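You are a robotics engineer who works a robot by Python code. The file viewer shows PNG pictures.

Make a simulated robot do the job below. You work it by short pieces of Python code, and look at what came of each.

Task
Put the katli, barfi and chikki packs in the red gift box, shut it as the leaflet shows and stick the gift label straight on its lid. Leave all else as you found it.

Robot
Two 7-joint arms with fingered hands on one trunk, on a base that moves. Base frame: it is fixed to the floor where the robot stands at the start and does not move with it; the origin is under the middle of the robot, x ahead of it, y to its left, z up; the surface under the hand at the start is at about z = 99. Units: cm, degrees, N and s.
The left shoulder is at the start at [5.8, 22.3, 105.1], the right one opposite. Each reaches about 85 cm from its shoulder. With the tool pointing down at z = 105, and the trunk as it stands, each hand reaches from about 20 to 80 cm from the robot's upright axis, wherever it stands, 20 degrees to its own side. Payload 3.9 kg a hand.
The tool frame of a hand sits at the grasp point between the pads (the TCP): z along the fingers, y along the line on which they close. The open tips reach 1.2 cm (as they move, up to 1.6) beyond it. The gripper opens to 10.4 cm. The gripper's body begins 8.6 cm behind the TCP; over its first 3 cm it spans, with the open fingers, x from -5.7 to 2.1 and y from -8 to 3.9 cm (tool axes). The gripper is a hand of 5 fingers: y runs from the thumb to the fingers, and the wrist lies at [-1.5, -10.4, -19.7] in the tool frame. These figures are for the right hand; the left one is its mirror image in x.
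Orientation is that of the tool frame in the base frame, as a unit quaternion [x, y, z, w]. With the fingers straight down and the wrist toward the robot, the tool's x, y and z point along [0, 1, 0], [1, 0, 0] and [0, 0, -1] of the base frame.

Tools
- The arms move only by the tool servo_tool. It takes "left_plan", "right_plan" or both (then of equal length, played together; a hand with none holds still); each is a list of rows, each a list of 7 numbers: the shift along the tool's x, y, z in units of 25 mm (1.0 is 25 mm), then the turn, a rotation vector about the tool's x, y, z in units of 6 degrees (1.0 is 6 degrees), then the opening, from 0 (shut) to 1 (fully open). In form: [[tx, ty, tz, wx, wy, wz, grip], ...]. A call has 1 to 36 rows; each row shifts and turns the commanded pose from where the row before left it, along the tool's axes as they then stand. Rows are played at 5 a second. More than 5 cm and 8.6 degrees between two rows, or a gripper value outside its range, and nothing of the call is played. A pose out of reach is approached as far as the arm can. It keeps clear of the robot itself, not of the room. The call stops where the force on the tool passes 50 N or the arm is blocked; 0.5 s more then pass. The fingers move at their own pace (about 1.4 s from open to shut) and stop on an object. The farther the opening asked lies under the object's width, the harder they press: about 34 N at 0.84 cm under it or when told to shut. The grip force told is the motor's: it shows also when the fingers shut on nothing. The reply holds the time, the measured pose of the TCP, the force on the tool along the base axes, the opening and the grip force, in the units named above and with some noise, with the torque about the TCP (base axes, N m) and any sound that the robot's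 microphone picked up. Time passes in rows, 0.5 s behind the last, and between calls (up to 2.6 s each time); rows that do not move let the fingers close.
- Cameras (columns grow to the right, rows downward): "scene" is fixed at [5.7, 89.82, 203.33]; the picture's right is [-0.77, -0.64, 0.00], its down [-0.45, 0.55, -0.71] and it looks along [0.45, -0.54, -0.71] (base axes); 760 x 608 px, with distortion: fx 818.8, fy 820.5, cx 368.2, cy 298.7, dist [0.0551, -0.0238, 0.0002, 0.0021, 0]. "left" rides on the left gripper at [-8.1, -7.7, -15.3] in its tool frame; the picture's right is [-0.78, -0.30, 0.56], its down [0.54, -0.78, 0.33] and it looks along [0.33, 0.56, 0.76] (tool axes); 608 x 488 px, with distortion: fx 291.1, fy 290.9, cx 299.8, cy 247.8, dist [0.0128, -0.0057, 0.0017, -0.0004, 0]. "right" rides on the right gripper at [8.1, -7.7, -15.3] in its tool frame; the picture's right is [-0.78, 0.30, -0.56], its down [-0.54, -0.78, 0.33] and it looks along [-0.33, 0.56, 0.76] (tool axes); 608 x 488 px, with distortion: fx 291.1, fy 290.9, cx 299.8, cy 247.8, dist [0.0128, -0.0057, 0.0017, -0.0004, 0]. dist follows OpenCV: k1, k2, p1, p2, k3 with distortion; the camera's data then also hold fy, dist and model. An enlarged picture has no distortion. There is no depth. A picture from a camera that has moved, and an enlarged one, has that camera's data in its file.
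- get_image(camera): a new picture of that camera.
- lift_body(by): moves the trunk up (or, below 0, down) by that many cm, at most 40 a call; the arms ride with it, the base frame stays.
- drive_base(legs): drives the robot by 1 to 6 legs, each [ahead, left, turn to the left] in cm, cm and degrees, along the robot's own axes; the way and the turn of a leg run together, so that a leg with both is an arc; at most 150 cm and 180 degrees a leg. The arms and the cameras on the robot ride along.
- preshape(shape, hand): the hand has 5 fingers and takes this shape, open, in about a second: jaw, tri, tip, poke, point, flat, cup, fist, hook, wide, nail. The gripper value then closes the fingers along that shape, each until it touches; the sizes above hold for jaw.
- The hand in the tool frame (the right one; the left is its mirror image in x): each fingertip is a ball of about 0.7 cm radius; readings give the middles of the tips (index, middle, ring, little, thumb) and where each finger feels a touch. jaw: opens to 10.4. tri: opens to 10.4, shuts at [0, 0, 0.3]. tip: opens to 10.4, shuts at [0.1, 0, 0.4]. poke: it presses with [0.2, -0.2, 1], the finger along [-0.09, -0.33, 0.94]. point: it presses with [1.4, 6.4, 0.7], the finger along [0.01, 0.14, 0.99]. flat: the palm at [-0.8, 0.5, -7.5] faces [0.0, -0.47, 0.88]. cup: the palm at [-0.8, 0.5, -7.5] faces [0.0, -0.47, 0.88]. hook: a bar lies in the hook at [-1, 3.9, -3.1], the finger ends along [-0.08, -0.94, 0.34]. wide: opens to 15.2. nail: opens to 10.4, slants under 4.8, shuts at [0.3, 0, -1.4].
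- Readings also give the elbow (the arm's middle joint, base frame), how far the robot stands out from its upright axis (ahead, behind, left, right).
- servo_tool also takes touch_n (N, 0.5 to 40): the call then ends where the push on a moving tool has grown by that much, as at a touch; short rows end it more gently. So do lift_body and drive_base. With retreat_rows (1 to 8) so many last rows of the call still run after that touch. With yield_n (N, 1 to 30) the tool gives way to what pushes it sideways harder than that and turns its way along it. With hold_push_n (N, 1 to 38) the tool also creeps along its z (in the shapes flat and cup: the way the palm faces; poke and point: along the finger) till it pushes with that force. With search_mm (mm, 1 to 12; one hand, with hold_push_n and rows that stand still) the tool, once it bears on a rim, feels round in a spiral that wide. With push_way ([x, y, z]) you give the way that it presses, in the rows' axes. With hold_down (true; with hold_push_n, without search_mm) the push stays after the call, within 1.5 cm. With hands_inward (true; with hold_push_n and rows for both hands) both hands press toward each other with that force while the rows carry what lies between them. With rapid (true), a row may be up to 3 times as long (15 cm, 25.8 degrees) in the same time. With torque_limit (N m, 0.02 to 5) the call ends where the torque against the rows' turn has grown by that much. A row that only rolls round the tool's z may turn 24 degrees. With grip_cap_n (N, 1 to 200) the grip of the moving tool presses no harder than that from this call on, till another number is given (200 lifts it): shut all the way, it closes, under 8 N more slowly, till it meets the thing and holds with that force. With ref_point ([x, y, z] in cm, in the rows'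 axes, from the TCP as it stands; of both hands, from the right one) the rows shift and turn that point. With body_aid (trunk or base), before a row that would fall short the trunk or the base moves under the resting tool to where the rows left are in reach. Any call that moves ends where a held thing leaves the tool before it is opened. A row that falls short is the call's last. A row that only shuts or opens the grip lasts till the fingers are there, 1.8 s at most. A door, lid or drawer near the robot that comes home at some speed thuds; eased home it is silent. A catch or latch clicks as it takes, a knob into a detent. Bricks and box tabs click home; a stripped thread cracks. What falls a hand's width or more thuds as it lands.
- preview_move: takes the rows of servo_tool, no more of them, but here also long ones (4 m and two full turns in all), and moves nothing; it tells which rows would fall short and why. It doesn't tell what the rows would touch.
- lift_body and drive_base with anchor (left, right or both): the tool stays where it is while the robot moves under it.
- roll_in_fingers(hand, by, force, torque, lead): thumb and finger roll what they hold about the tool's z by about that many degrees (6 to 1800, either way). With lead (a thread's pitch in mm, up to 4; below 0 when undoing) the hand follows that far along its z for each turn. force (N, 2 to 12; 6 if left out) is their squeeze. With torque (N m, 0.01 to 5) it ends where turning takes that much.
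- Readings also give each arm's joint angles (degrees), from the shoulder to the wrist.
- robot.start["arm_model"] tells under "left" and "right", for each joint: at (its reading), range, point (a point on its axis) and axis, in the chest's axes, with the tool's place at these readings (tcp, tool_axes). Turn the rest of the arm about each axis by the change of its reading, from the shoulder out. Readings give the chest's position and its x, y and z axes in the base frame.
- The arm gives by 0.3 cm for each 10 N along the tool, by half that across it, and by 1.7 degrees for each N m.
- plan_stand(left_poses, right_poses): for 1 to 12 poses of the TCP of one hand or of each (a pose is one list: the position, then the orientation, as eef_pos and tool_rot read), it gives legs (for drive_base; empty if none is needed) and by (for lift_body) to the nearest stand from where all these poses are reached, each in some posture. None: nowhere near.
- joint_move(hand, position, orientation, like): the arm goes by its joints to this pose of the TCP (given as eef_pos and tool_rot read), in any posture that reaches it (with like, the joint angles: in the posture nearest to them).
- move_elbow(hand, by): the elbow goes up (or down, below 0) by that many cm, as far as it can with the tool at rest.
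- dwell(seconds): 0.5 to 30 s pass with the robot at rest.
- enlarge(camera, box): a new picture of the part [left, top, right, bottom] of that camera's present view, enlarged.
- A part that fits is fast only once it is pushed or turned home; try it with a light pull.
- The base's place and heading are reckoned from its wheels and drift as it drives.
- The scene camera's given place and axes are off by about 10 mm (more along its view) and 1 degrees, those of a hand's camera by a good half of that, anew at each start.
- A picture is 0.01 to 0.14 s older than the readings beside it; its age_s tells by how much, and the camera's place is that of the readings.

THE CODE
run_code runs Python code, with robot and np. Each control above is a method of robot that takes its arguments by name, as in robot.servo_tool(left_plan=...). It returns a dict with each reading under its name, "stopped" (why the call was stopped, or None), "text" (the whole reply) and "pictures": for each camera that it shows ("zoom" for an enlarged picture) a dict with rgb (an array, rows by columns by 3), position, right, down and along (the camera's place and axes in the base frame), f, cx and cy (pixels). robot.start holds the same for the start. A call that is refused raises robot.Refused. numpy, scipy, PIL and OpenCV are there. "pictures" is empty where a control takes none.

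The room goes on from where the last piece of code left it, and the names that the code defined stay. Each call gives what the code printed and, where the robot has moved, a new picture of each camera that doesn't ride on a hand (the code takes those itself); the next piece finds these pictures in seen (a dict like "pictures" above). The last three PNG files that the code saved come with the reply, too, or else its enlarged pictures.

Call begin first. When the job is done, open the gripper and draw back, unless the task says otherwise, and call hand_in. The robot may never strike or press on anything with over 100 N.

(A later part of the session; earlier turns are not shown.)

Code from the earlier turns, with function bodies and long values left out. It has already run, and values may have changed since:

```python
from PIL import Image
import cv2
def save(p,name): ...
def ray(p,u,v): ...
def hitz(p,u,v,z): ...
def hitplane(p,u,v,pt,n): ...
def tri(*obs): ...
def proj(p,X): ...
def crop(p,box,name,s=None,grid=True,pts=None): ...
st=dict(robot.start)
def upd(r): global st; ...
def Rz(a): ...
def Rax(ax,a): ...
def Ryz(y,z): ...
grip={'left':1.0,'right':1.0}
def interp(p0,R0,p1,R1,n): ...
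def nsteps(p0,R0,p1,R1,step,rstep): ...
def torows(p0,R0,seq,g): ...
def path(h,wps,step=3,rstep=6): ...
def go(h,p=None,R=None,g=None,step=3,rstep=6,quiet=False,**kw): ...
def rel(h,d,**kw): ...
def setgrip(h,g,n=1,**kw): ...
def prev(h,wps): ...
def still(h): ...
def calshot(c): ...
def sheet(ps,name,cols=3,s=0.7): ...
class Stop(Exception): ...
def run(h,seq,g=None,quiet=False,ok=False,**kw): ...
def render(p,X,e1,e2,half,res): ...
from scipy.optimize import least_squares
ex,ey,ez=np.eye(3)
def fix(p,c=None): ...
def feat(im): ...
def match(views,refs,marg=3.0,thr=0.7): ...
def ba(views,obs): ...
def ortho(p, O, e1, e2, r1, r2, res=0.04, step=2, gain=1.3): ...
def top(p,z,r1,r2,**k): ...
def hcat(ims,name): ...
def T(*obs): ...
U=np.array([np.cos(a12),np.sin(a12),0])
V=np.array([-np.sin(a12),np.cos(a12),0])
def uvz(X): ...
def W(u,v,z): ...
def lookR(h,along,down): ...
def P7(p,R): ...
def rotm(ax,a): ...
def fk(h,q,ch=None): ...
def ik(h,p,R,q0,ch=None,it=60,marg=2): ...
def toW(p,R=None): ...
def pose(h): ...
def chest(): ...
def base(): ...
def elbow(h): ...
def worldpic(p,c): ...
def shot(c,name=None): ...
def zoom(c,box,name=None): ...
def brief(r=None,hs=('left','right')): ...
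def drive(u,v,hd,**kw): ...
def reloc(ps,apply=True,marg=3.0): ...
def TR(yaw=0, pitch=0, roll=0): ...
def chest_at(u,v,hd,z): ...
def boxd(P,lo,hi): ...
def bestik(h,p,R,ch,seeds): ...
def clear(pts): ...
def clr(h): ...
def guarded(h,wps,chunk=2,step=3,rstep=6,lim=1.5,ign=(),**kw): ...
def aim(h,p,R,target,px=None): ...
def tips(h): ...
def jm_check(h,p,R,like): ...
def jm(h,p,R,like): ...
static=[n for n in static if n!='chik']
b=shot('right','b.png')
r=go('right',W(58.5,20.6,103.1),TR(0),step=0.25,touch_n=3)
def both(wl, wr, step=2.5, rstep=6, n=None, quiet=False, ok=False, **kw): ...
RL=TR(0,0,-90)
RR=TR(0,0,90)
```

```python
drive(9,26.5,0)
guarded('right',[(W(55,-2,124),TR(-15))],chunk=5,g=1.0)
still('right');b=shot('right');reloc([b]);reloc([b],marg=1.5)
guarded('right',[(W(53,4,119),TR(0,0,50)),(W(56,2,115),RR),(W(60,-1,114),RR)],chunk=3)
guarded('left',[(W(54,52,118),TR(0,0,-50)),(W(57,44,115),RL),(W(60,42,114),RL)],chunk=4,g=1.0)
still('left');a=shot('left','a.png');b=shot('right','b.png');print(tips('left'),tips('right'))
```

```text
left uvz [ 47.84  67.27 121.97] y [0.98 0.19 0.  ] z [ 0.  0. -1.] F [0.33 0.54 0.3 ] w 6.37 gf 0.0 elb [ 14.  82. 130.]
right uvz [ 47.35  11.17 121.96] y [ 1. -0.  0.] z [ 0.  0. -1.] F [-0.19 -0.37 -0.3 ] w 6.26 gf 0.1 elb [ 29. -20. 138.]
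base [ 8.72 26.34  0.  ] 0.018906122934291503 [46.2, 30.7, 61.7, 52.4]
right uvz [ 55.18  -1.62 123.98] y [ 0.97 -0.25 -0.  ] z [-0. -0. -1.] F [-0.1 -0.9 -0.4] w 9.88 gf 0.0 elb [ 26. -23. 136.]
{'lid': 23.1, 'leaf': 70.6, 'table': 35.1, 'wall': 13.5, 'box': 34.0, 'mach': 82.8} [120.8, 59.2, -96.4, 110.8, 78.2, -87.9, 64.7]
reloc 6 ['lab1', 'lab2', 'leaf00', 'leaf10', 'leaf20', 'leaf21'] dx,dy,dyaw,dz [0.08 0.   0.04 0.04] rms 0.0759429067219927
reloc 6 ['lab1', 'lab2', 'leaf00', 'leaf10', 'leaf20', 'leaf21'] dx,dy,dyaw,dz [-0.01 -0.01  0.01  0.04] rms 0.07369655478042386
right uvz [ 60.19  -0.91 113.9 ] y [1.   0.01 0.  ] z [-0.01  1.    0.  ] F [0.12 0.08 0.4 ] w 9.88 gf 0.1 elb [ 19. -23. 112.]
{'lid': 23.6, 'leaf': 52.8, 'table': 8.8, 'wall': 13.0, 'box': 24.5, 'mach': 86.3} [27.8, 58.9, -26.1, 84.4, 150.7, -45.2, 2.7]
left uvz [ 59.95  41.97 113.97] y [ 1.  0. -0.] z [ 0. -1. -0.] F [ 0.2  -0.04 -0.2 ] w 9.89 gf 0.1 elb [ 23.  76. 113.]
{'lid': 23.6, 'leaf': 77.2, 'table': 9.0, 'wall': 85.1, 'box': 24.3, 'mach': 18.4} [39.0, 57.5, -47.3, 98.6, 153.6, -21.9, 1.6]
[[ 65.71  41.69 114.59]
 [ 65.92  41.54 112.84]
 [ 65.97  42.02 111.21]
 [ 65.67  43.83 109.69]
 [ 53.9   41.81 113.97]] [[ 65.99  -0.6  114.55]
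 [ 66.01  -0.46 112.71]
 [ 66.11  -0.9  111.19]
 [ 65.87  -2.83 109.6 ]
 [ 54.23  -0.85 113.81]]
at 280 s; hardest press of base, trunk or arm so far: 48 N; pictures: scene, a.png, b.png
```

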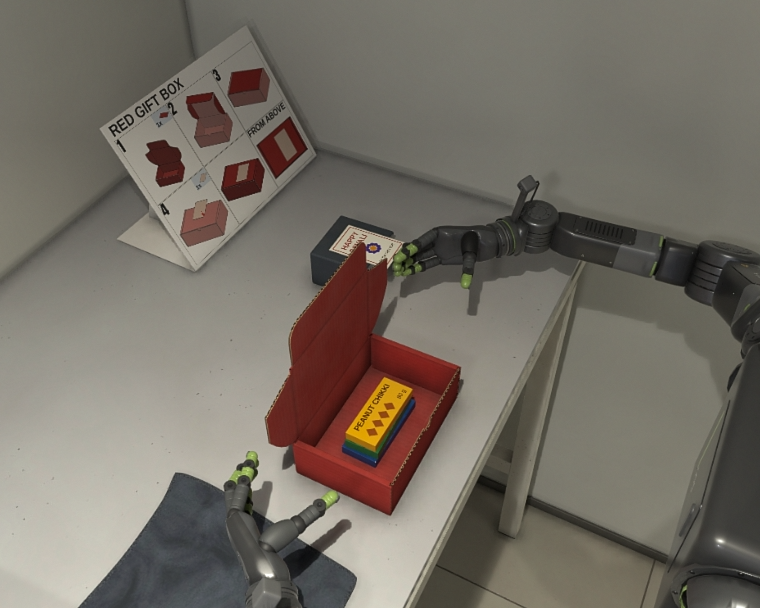

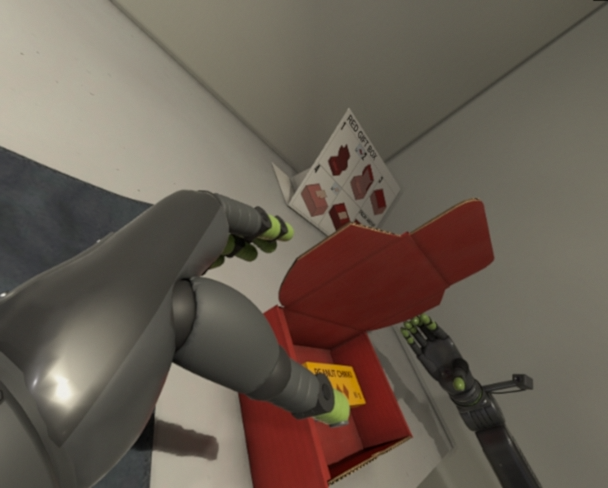

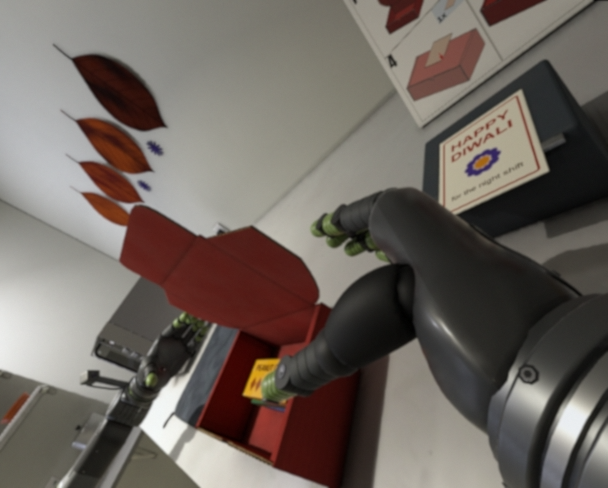

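```python
BX=dict(u=65.95,v=20.5,z=106.1,a=0.,th=90.,fl=0.,fr=0.,ps=0.)
def BW(du,dv,z,B=None):
    B=B or BX;return W(B['u'],B['v'],0)+Rz(B['a']).apply(U*du+V*dv)+ez*z
def lidpt(s,y,n,B=None,th=None):
    B=B or BX;t=np.radians(B['th'] if th is None else th)
    return BW(-s*np.cos(t)-n*np.sin(t),y,B['z']+s*np.sin(t)-n*np.cos(t),B)
def wingpt(side,s,w,off=0,B=None,f=None,th=None):
    B=B or BX;f=np.radians((B['fl'] if side>0 else B['fr']) if f is None else f)
    return lidpt(s,side*(10.82+w*np.cos(f)+off*np.sin(f)),w*np.sin(f)-off*np.cos(f),B,th)
def flappt(t,y,off=0,B=None,ps=None,th=None):
    B=B or BX;f=np.radians(B['ps'] if ps is None else ps)
    return lidpt(15.05+t*np.cos(f)+off*np.sin(f),y,t*np.sin(f)-off*np.cos(f),B,th)
WO=[(0.2,0.8),(1.2,2.6),(3.2,4.5),(6.3,6.35),(11.9,6.35),(14.2,0.3)]
def wires(B=None):
    B=B or BX
    L=[[BW(0,12.1,106,B),BW(-15.65,12.1,106,B),BW(-15.65,-12.1,106,B),BW(0,-12.1,106,B)],[BW(0,12.1,98.85,B),BW(-15.65,12.1,98.85,B),BW(-15.65,-12.1,98.85,B)],
       [lidpt(0,10.82,0,B),lidpt(15.05,10.82,0,B),lidpt(15.05,-10.82,0,B),lidpt(0,-10.82,0,B),lidpt(0,10.82,0,B)],
       [flappt(t,y,0,B) for t,y in[(0,10.35),(4.8,10.35),(6.1,9.7),(6.6,8.4),(6.6,-8.4),(6.1,-9.7),(4.8,-10.35),(0,-10.35)]]]
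    for sd in(1,-1): L.append([wingpt(sd,s,w,0,B) for s,w in WO])
    return L
def over(p,B=None,s=1.5,gain=1.4):
    im=cv2.resize(np.clip(p['rgb']*gain,0,255).astype(np.uint8),None,fx=s,fy=s,interpolation=cv2.INTER_CUBIC);q=fix(p)
    for l in wires(B):
        l=np.array(l);P=np.vstack([np.linspace(l[i],l[i+1],max(2,int(np.linalg.norm(l[i+1]-l[i])/0.5))) for i in range(len(l)-1)])
        P=P[(P-q['position'])@q['along']>2]
        if len(P)==0: continue
        for x,y in (proj(q,P)+.5)*s-.5:
            if abs(x)<5000 and abs(y)<5000: cv2.circle(im,(int(x*8),int(y*8)),8,(0,255,255),-1,cv2.LINE_AA,3)
    return im
def sv(im,name): Image.fromarray(im).save(name)
def szoom(): return zoom('scene',[235,235,495,535])
def wingtcp(side,f,r=5.0,s=6.8,off=0.9):
    R=RL if side>0 else RR
    return wingpt(side,s,r,off,f=f,th=90)-R.apply([1.11*side,5.87,0.39]),R
def sweep(fs,**k):
    return both([wingtcp(1,f,**k) for f in fs],[wingtcp(-1,f,**k) for f in fs],n=1)
both([wingtcp(1,0,r=9,off=1.6),wingtcp(1,0,off=1.6)],[wingtcp(-1,0,r=9,off=1.6),wingtcp(-1,0,off=1.6)],step=1)
sv(over(szoom(),s=1.2),'a.png')
sweep(np.arange(0,36,3.5))
r=upd(robot.dwell(seconds=1));brief(r)
BX['fl']=BX['fr']=35
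sv(over(szoom(),s=1.2),'b.png')
```

```text
left uvz [ 61.83  36.81 113.95] y [1. 0. 0.] z [ 0.   -1.    0.01] F [-0.28 -0.76  0.2 ] w 9.89 gf 0.1 elb [ 26.  73. 111.]
right uvz [ 61.76   4.27 114.19] y [ 1. -0.  0.] z [0. 1. 0.] F [-1.37  0.31  0.1 ] w 9.88 gf 0.1 elb [ 22. -21. 110.]
left uvz [ 57.82  36.1  114.04] y [1. 0. 0.] z [ 0.   -1.    0.01] F [0.26 0.25 0.  ] w 9.71 gf 0.0 elb [ 23.  74. 111.]
right uvz [ 57.88   4.6  113.97] y [ 1. -0. -0.] z [ 0.    1.   -0.01] F [-0.02 -0.1  -0.2 ] w 9.68 gf 0.1 elb [ 18. -23. 110.]
  > left_touch: [[-0.75, 4.4, -1.97], -, -, -, -]
left uvz [ 57.82  36.08 114.03] y [1. 0. 0.] z [ 0.   -1.    0.01] F [ 0.82  0.02 -0.7 ] w 10.15 gf 0.1 elb [ 23.  74. 111.]
right uvz [ 57.88   4.59 113.97] y [ 1. -0. -0.] z [ 0.    1.   -0.01] F [ 0.91  0.41 -0.6 ] w 9.61 gf 0.1 elb [ 18. -23. 110.]
  > left_touch: [[-0.74, 4.51, -2.06], -, -, -, -]
at 287 s; hardest press of base, trunk or arm so far: 48 N; pictures: scene, a.png, b.png
```

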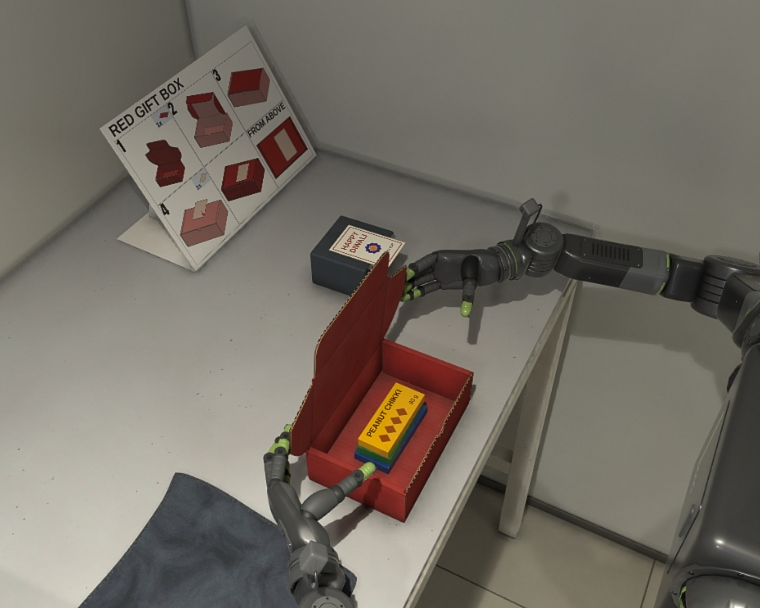

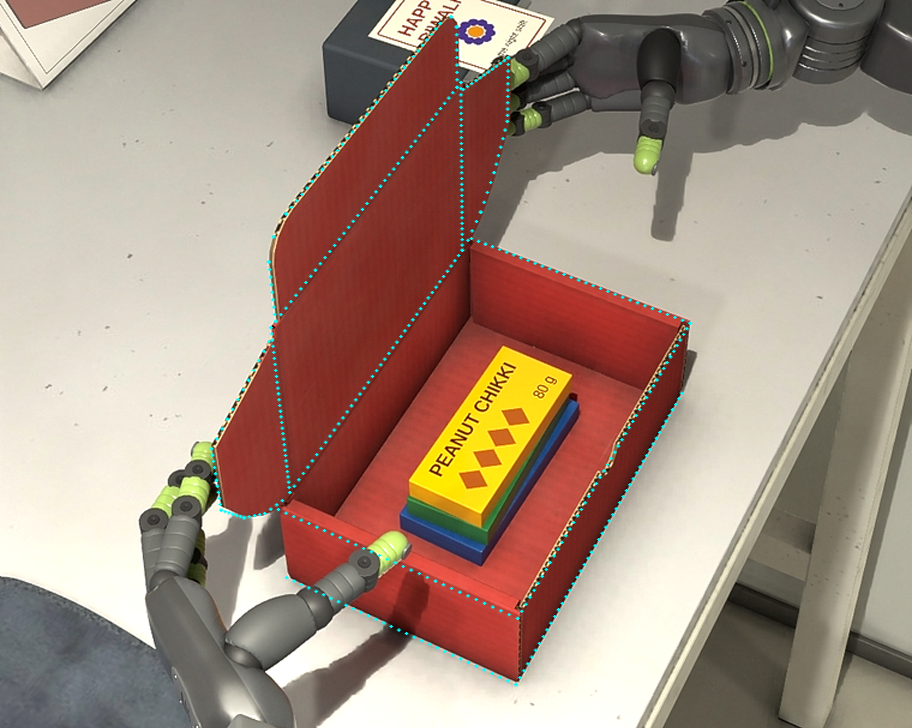

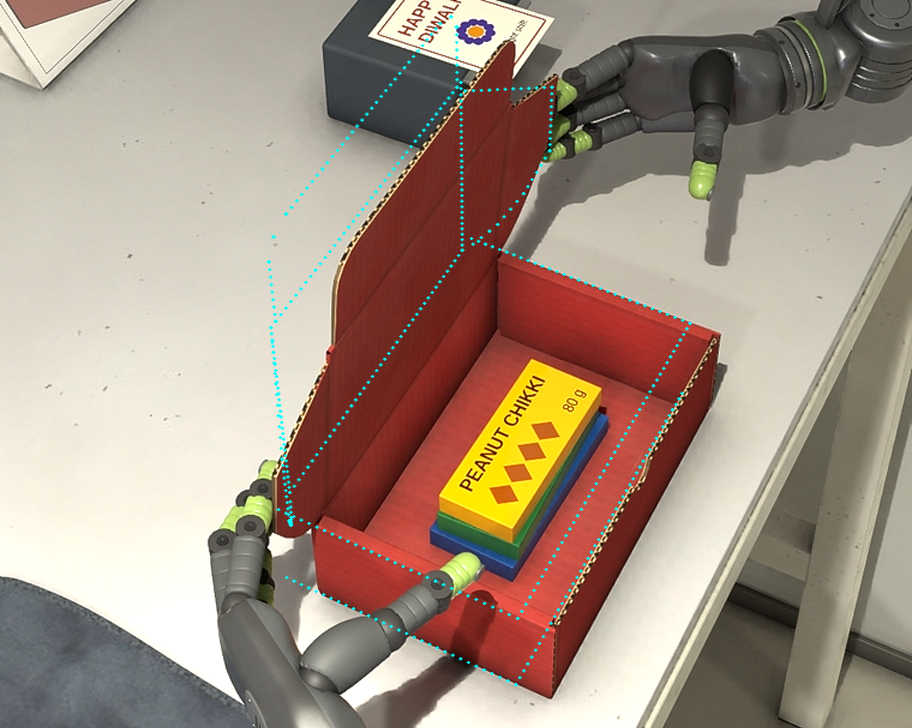

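```python
both([wingtcp(1,0,off=1.0),wingtcp(1,0,r=10,off=1.0)],[wingtcp(-1,0,off=1.0),wingtcp(-1,0,r=10,off=1.0)],step=1)
BX.update(u=63.6,fl=0,fr=0,th=90)
z=szoom();sv(over(z,s=1.2),'a.png')
a=shot('left');sv(over(a),'b.png')
```

```text
left uvz [ 61.12  41.83 113.91] y [ 1.   -0.01 -0.01] z [-0.01 -1.   -0.  ] F [-0.08  0.12 -0.5 ] w 10.16 gf 0.0 elb [ 23.  74. 111.]
right uvz [ 61.01  -0.48 113.88] y [ 1. -0. -0.] z [ 0.  1. -0.] F [ 1.07 -0.24  0.5 ] w 9.61 gf 0.1 elb [ 20. -22. 110.]
at 292 s; hardest press of base, trunk or arm so far: 48 N; pictures: scene, a.png, b.png
```

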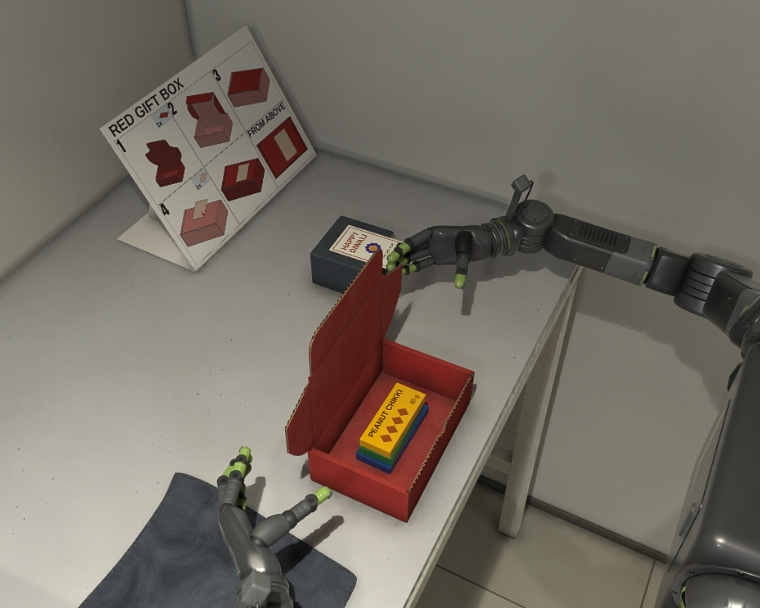

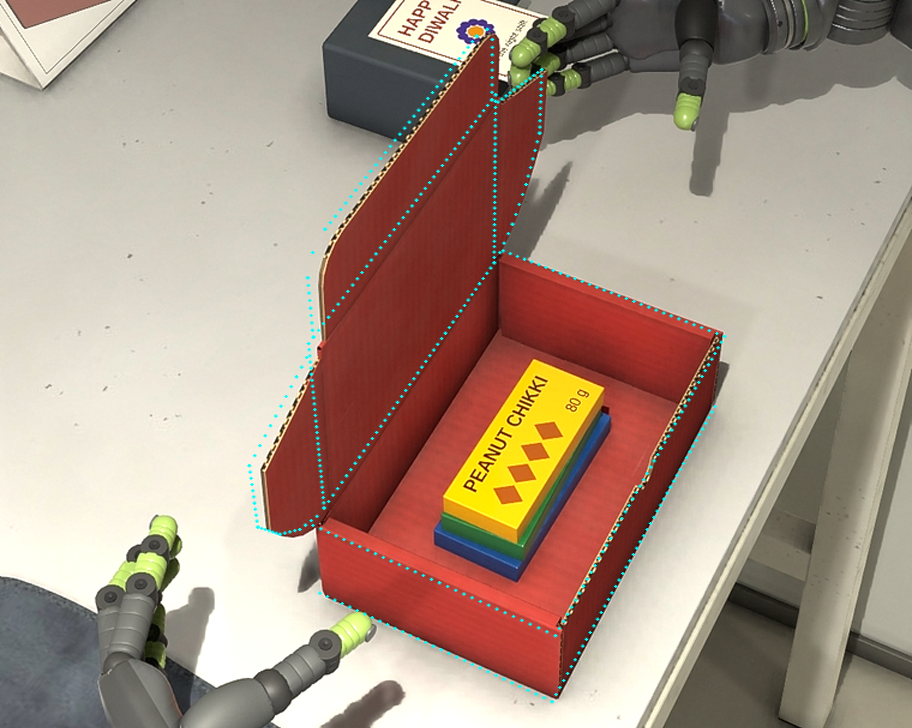

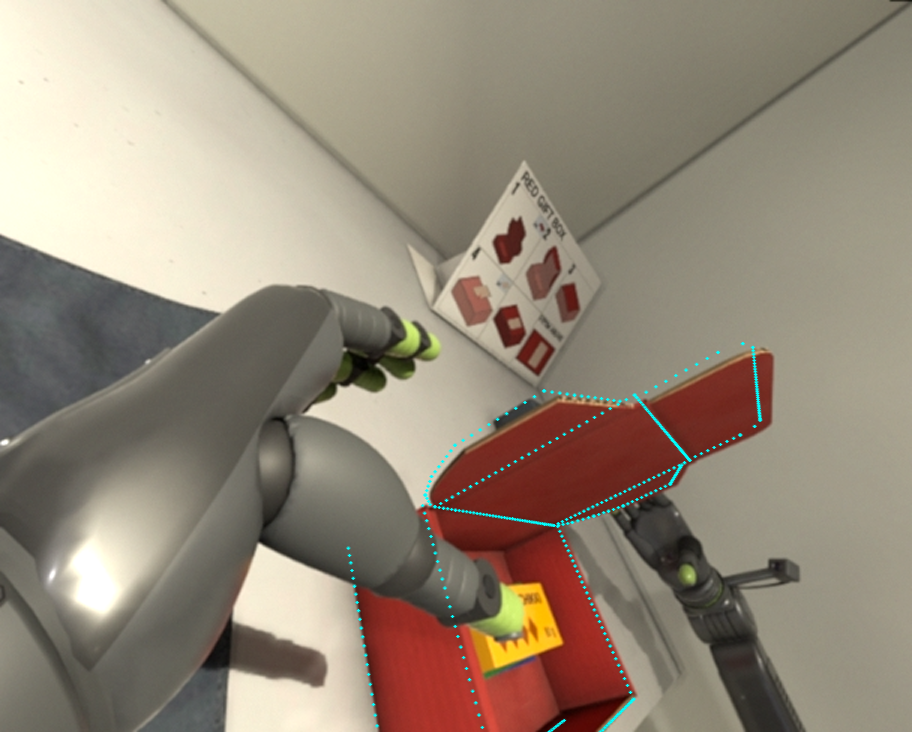

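```python
BX.update(u=63.45,v=20.4,a=1.4,th=89)
guarded('right',[(W(54,-1,116),RR),(W(50,6,119),TR(10,0,40)),(W(54,19,115),TR(25)),(W(56,21,108),TR(25))],chunk=5,g=0.12)
r=go('right',W(56,21,104.5),TR(25),step=0.3,touch_n=3)
def hold(h,n,rows=5):
    r=upd(robot.servo_tool(**{h+'_plan':[[0,0,0,0,0,0,grip[h]]]*rows},hold_push_n=n,hold_down=True));brief(r,(h,));return r
hold('right',18,8)
sv(over(szoom(),s=1.2),'a.png')
```

```text
right uvz [ 55.99  21.16 107.95] y [ 0.91  0.42 -0.  ] z [-0. -0. -1.] F [ 0.47 -0.21 -0.4 ] w 1.14 gf 0.0 elb [ 37. -11. 117.]
{'lid': 13.6, 'leaf': 62.2, 'table': 13.2, 'wall': 25.3, 'box': 14.5, 'mach': 66.7} [67.9, 31.0, -61.6, 111.4, 50.6, -85.6, 44.3]
STOPPED: stopped in row 11 (right hand): the force on the tool changed by as much as was asked; the commanded pose now lies on the row's line, as far along as the tool got
right uvz [ 56.15  21.15 105.39] y [ 0.9   0.43 -0.  ] z [-0.01  0.01 -1.  ] F [ 0.49 -0.11  0.6 ] w 1.18 gf 0.1 elb [ 36. -12. 116.]
  > right_touch: [-, -, -, -, [0.36, -1.83, 1.32]]
  > stopped in row 11 (right hand): the force on the tool changed by as much as was asked; the commanded pose now lies on the row's line, as far along as the tool got
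right uvz [ 56.13  21.3  105.32] y [0.9  0.43 0.01] z [ 0.    0.02 -1.  ] F [ 2.12 -0.59 21.2 ] w 1.1 gf 0.0 elb [ 36. -12. 116.]
  > right_touch: [[1.02, 1.7, 1.27], [-0.93, 1.27, 1.33], -, -, [0.4, -1.66, 1.25]]
at 307 s; hardest press of base, trunk or arm so far: 48 N; pictures: scene, a.png
```

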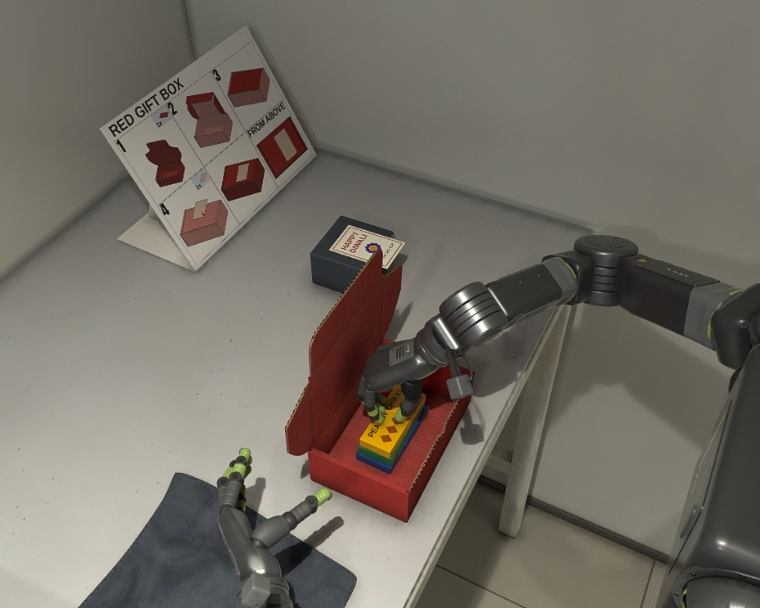

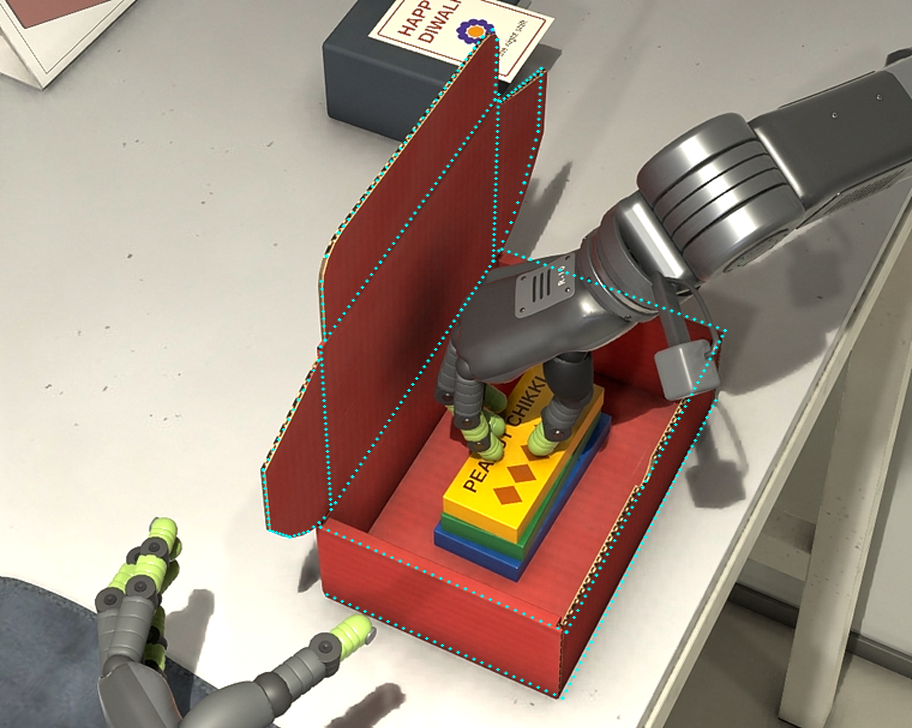

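```python
BX.update(u=63.5,v=20.55,a=1.2,th=89)
def sweep1(side,fs,ss=None,**k):
    h='left' if side>0 else 'right'
    seq=[wingtcp(side,f,**dict(k,**({'s':ss[i]} if ss is not None else {}))) for i,f in enumerate(fs)]
    return run(h,seq)
def mean(h,t=1):
    r=upd(robot.dwell(seconds=t));brief(r);return r
run('left',path('left',[wingtcp(1,0,r=9,s=5,off=1.9),wingtcp(1,0,s=5,off=1.9)],step=1))
sweep1(1,np.arange(0,51,4),s=5,off=1.2)
mean('left')
BX['fl']=45
sv(over(szoom(),s=1.2),'a.png');sv(over(shot('left')),'b.png')
```

```text
left uvz [ 59.29  36.66 112.23] y [ 1.  0. -0.] z [ 0. -1. -0.] F [0.3  0.86 0.6 ] w 10.16 gf 0.1 elb [ 24.  73. 110.]
  > right_touch: [-, -, -, -, [0.32, -1.8, 1.35]]
left uvz [ 54.57  36.12 111.95] y [1. 0. 0.] z [ 0.   -1.   -0.01] F [ 3.36  0.77 -2.1 ] w 10.39 gf 0.2 elb [ 20.  75. 110.]
  > left_touch: [[-0.52, 5.41, 0.56], [1.11, 5.59, 0.74], -, -, -]
  > right_touch: [[1.09, 1.52, 1.17], -, -, -, [0.39, -1.84, 1.21]]
left uvz [ 54.52  35.92 112.03] y [1.   0.   0.01] z [ 0.   -1.   -0.01] F [ 2.79  2.34 -0.7 ] w 10.08 gf 0.1 elb [ 21.  75. 110.]
right uvz [ 55.99  21.27 105.24] y [0.9  0.43 0.  ] z [-0.    0.01 -1.  ] F [-2.84 -2.12 17.1 ] w 1.42 gf 0.0 elb [ 36. -12. 116.]
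  > left_touch: [[-0.66, 5.33, 0.69], [1.12, 5.53, 0.71], -, -, -]
  > right_touch: [[1.01, 1.3, 1.2], -, -, -, [0.4, -1.87, 1.19]]
at 314 s; hardest press of base, trunk or arm so far: 48 N; pictures: scene, a.png, b.png
```

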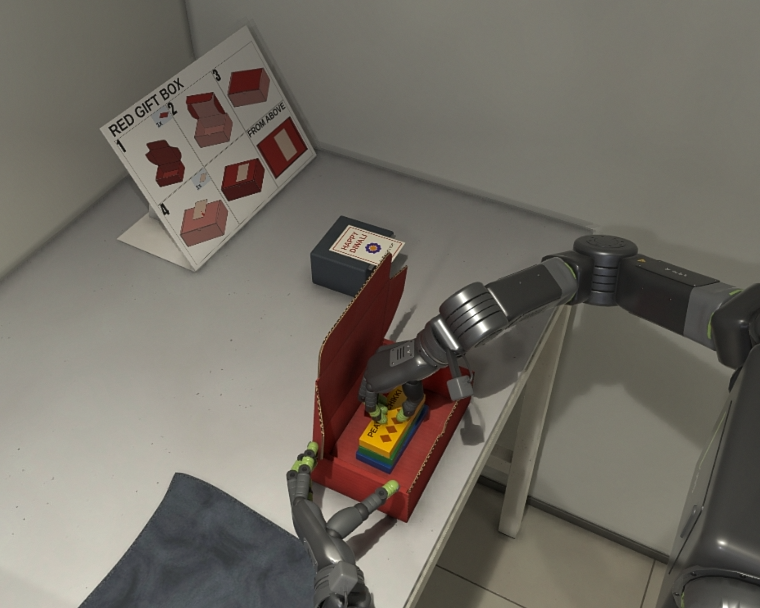

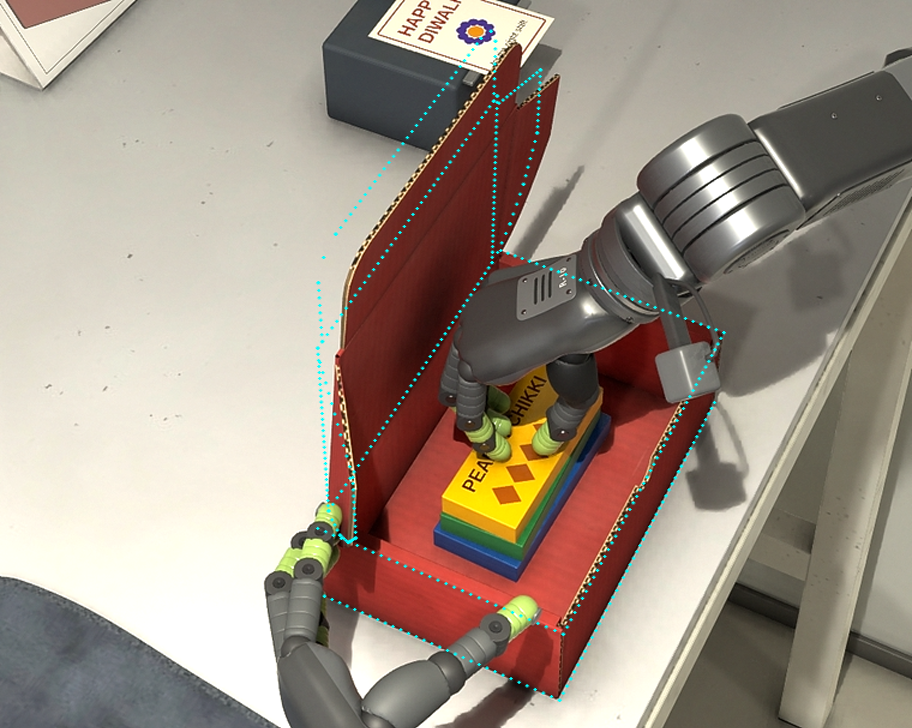

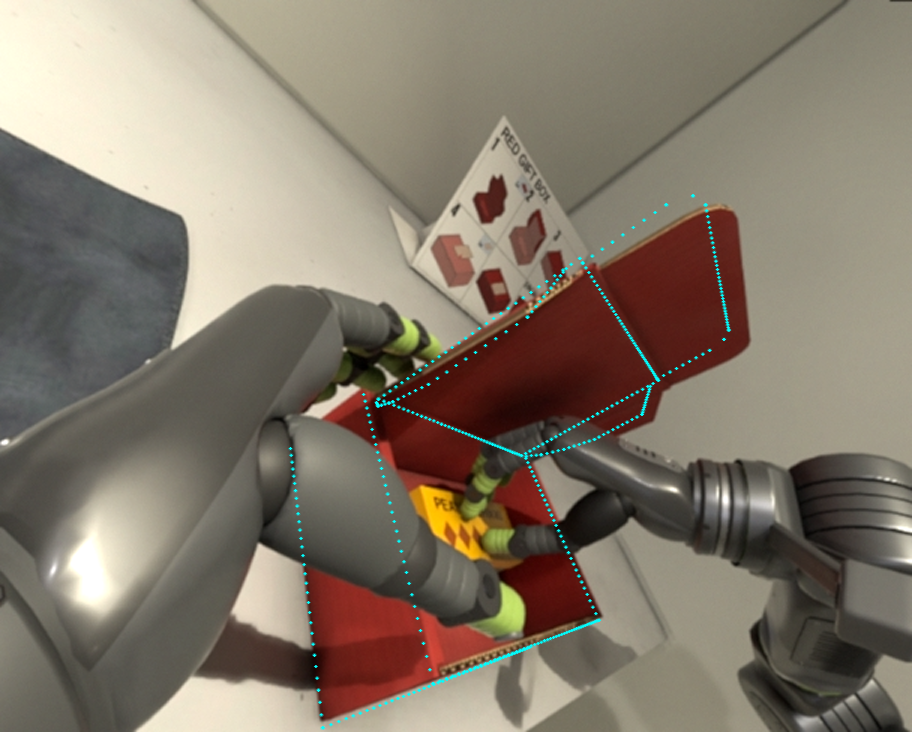

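```python
fs=np.arange(52,137,4);ss=np.interp(fs,[52,70,100],[5,5.5,7.5])
sweep1(1,fs,ss,off=1.1,r=4.8)
mean('left',1.5)
BX['fl']=130
sv(over(szoom(),s=1.2),'a.png');sv(over(shot('left')),'b.png')
```

```text
left uvz [ 53.32  29.06 114.92] y [ 1. -0.  0.] z [-0.   -1.    0.01] F [-0.93  2.67  0.7 ] w 10.27 gf 0.1 elb [ 27.  74. 116.]
  > left_touch: [-, [1.48, 6.18, 1.13], -, -, -]
  > right_touch: [-, -, -, -, [0.38, -1.73, 1.23]]
left uvz [ 53.24  29.02 114.94] y [ 1. -0.  0.] z [-0.   -1.    0.01] F [ 0.11  0.49 -0.4 ] w 10.24 gf 0.0 elb [ 27.  74. 116.]
right uvz [ 55.97  21.31 105.38] y [0.9  0.43 0.01] z [ 0.    0.01 -1.  ] F [-2.43 -0.78 19.8 ] w 1.05 gf 0.2 elb [ 36. -12. 116.]
  > left_touch: [-, [1.41, 6.21, 0.98], -, -, -]
  > right_touch: [-, -, -, -, [0.28, -1.69, 1.2]]
at 321 s; hardest press of base, trunk or arm so far: 48 N; pictures: scene, a.png, b.png
```

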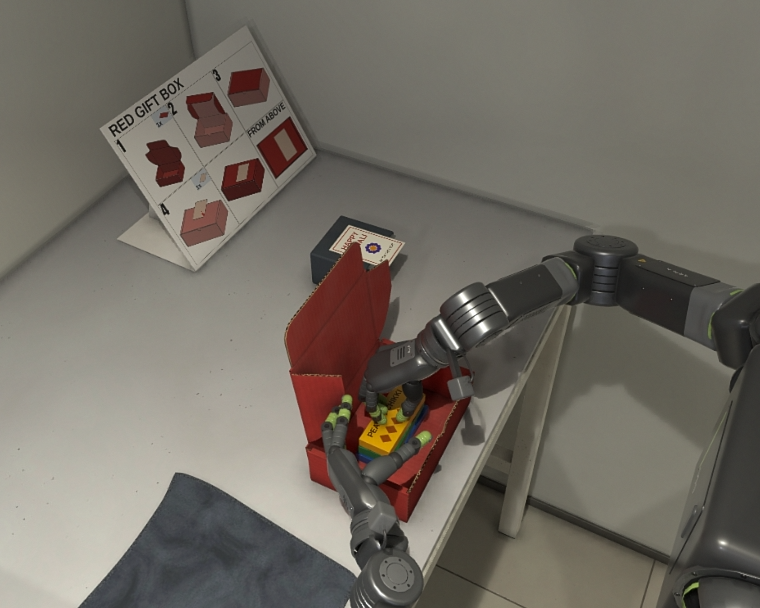

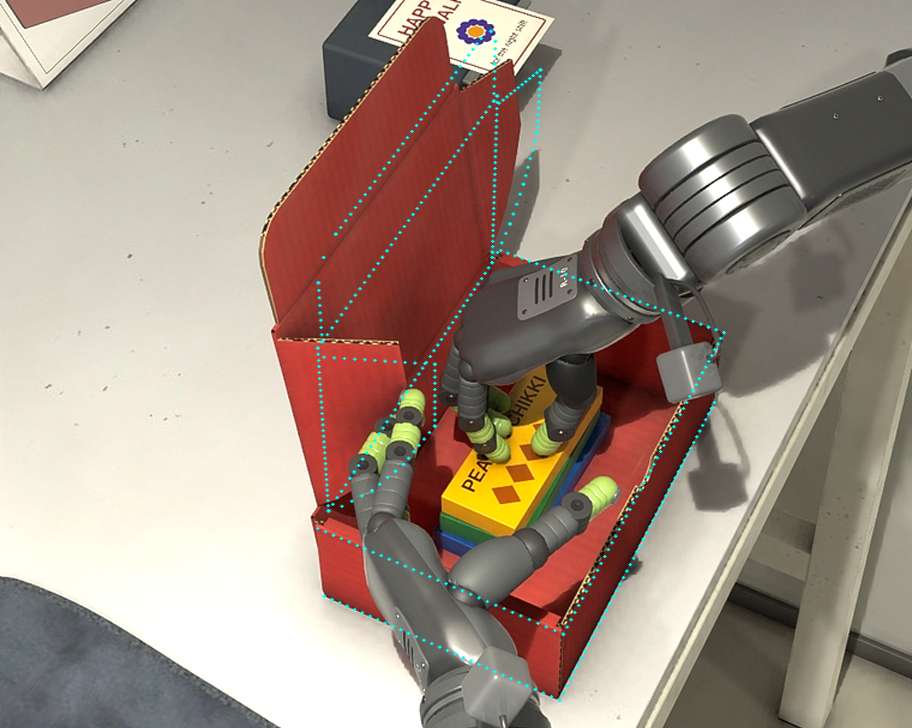

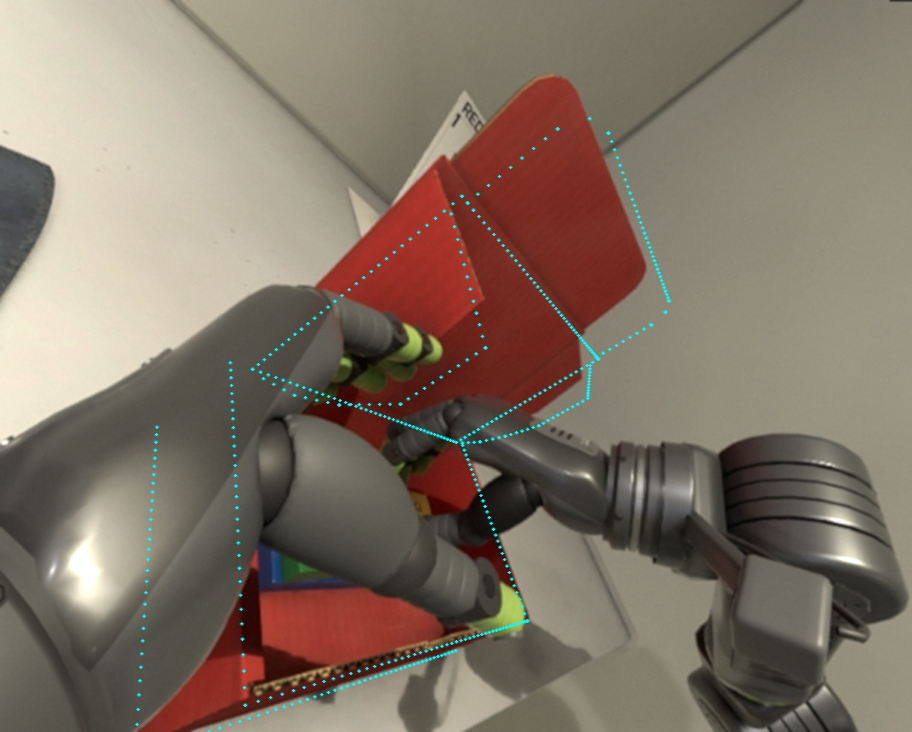

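```python
zprev=szoom()
p=uvz(pose('left')[0])
run('left',path('left',[(W(p[0]-0.7,33,p[2]),None),(W(p[0]-0.7,42,p[2]),None)],step=1))
mean('left',1)
z=szoom();sv(over(z,s=1.2),'a.png');a=shot('left');sv(over(a),'b.png')
FEAT=dict(lidL=lambda B:lidpt(15.05,10.82,0,B),lidR=lambda B:lidpt(15.05,-10.82,0,B),wL=lambda B:wingpt(1,11.9,6.35,0,B),wR=lambda B:wingpt(-1,11.9,6.35,0,B),
  wL2=lambda B:wingpt(1,6.3,6.35,0,B),wR2=lambda B:wingpt(-1,6.3,6.35,0,B),
  flb=lambda B:BW(-15.65,12.1,98.85,B),flt=lambda B:BW(-15.65,11.9,106,B),frt=lambda B:BW(-15.65,-12.1,106,B),blb=lambda B:BW(0,12.1,98.85,B),brt=lambda B:BW(0,-12.1,106,B),
  fL=lambda B:flappt(6.1,9.7,0,B),fR=lambda B:flappt(6.1,-9.7,0,B))
def fitbox(obs,keys,apply=True):
    def f(x):
        B=dict(BX,**dict(zip(keys,x)))
        return np.concatenate([proj(fix(p),FEAT[n](B))[0]-((np.array([u,v])+.5)/s-.5) for p,s,n,u,v in obs])
    r=least_squares(f,[BX[k] for k in keys]);d={k:round(float(x),2) for k,x in zip(keys,r.x)};print(d,'res',r.fun.round(1))
    if apply: BX.update(d)
fitbox([(zprev,1.2,'lidL',274,332),(zprev,1.2,'wL',400,343),(zprev,1.2,'wR',511,61)],['th','fl','fr'],False)
```

```text
left uvz [ 52.56  42.07 115.08] y [ 1. -0.  0.] z [-0.   -1.    0.01] F [-0.5   0.52  0.8 ] w 10.32 gf 0.1 elb [ 16.  77. 112.]
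  > right_touch: [-, -, -, -, [0.39, -1.66, 1.23]]
left uvz [ 52.57  42.03 115.09] y [ 1. -0.  0.] z [-0.   -1.    0.01] F [ 0.18 -0.55  0.2 ] w 10.32 gf 0.1 elb [ 16.  77. 112.]
right uvz [ 56.02  21.29 105.34] y [0.9  0.43 0.01] z [ 0.    0.01 -1.  ] F [-0.25 -0.66 18.7 ] w 1.38 gf 0.0 elb [ 36. -11. 116.]
  > right_touch: [-, -, -, -, [0.41, -1.74, 1.1]]
{'th': 99.16, 'fl': 129.07, 'fr': 0.64} res [ 0.2  0.5 -0.5  0.1 -0.1  0.3]
at 325 s; hardest press of base, trunk or arm so far: 48 N; pictures: scene, a.png, b.png
```

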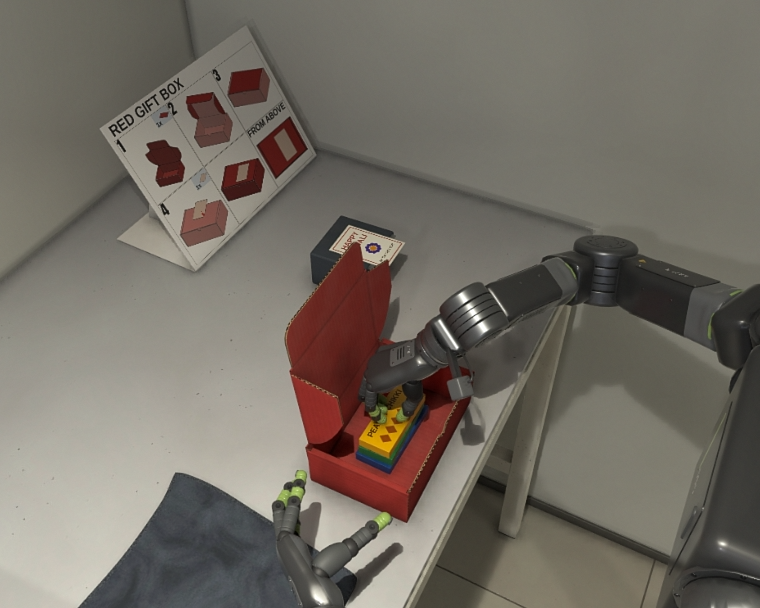

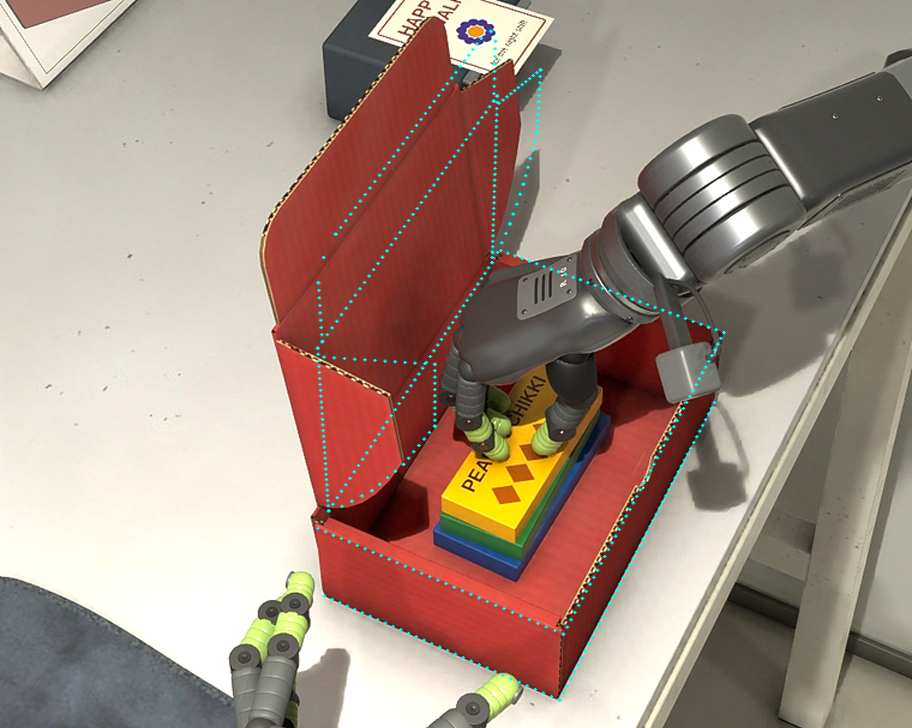

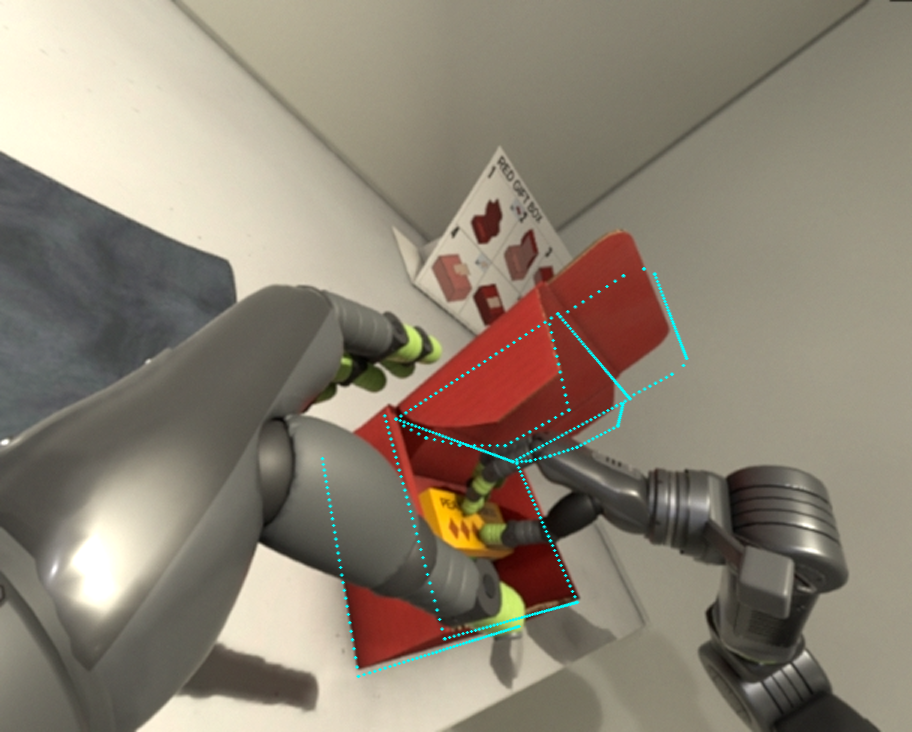

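```python
fitbox([(z,1.2,'lidL',274,332),(z,1.2,'wL',392,397),(z,1.2,'wR',511,61)],['th','fl','fr'])
guarded('right',[(W(56,21,108),TR(25)),(W(54,17,114),TR(20)),(W(50,5,119),TR(10,0,40)),(W(53,0,115),RR),(W(58,-1,113),RR)],chunk=5,g=0.12)
setgrip('right',1.0)
guarded('left',[(W(50,40,119),TR(-10,0,-40)),(W(52,22,116),TR(-25)),(W(55.8,19.8,108),TR(-25))],chunk=5,g=0.12)
r=go('left',W(55.8,19.8,104.5),TR(-25),step=0.3,touch_n=3)
hold('left',18,8)
z=szoom();sv(over(z,s=1.2),'a.png');b=shot('right');sv(over(b),'b.png')
```

```text
{'th': 99.03, 'fl': 93.79, 'fr': 0.4} res [ 0.7  0.7 -0.7 -0.4 -0.1  0.3]
right uvz [ 57.88  -0.94 113.17] y [ 1. -0.  0.] z [ 0.  1. -0.] F [-0.11  0.43 -0.5 ] w 1.38 gf 0.1 elb [ 17. -22. 109.]
{'lid': 25.0, 'leaf': 54.9, 'table': 7.8, 'wall': 14.4, 'box': 24.5, 'mach': 86.4} [16.5, 53.3, -9.7, 89.2, 137.3, -48.1, 10.7]
right uvz [ 57.9   -0.94 113.15] y [ 1. -0.  0.] z [ 0.  1. -0.] F [0.26 0.25 0.7 ] w 9.73 gf 0.0 elb [ 17. -22. 109.]
left uvz [ 55.97  20.04 108.13] y [ 0.91 -0.42  0.  ] z [ 0. -0. -1.] F [ 0.   0.  -0.2] w 1.35 gf 0.2 elb [ 42.  56. 125.]
{'lid': 13.7, 'leaf': 64.9, 'table': 20.3, 'wall': 63.3, 'box': 16.9, 'mach': 26.7} [84.9, 15.7, -83.1, 100.0, 54.0, -76.8, 60.7]
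STOPPED: stopped in row 12 (left hand): the force on the tool changed by as much as was asked; the commanded pose now lies on the row's line, as far along as the tool got
left uvz [ 56.04  19.71 105.36] y [ 0.91 -0.42  0.  ] z [ 0. -0. -1.] F [ 0.42 -0.4   1.5 ] w 1.36 gf 0.0 elb [ 41.  56. 123.]
  > left_touch: [-, -, -, -, [-0.35, -1.68, 1.27]]
  > stopped in row 12 (left hand): the force on the tool changed by as much as was asked; the commanded pose now lies on the row's line, as far along as the tool got
left uvz [ 55.86  19.75 105.28] y [ 0.91 -0.43  0.01] z [ 0.   -0.01 -1.  ] F [-0.23  0.77 18.  ] w 1.36 gf 0.1 elb [ 41.  55. 123.]
  > left_touch: [-, -, -, -, [-0.33, -1.6, 1.29]]
at 352 s; hardest press of base, trunk or arm so far: 48 N; pictures: scene, a.png, b.png
```

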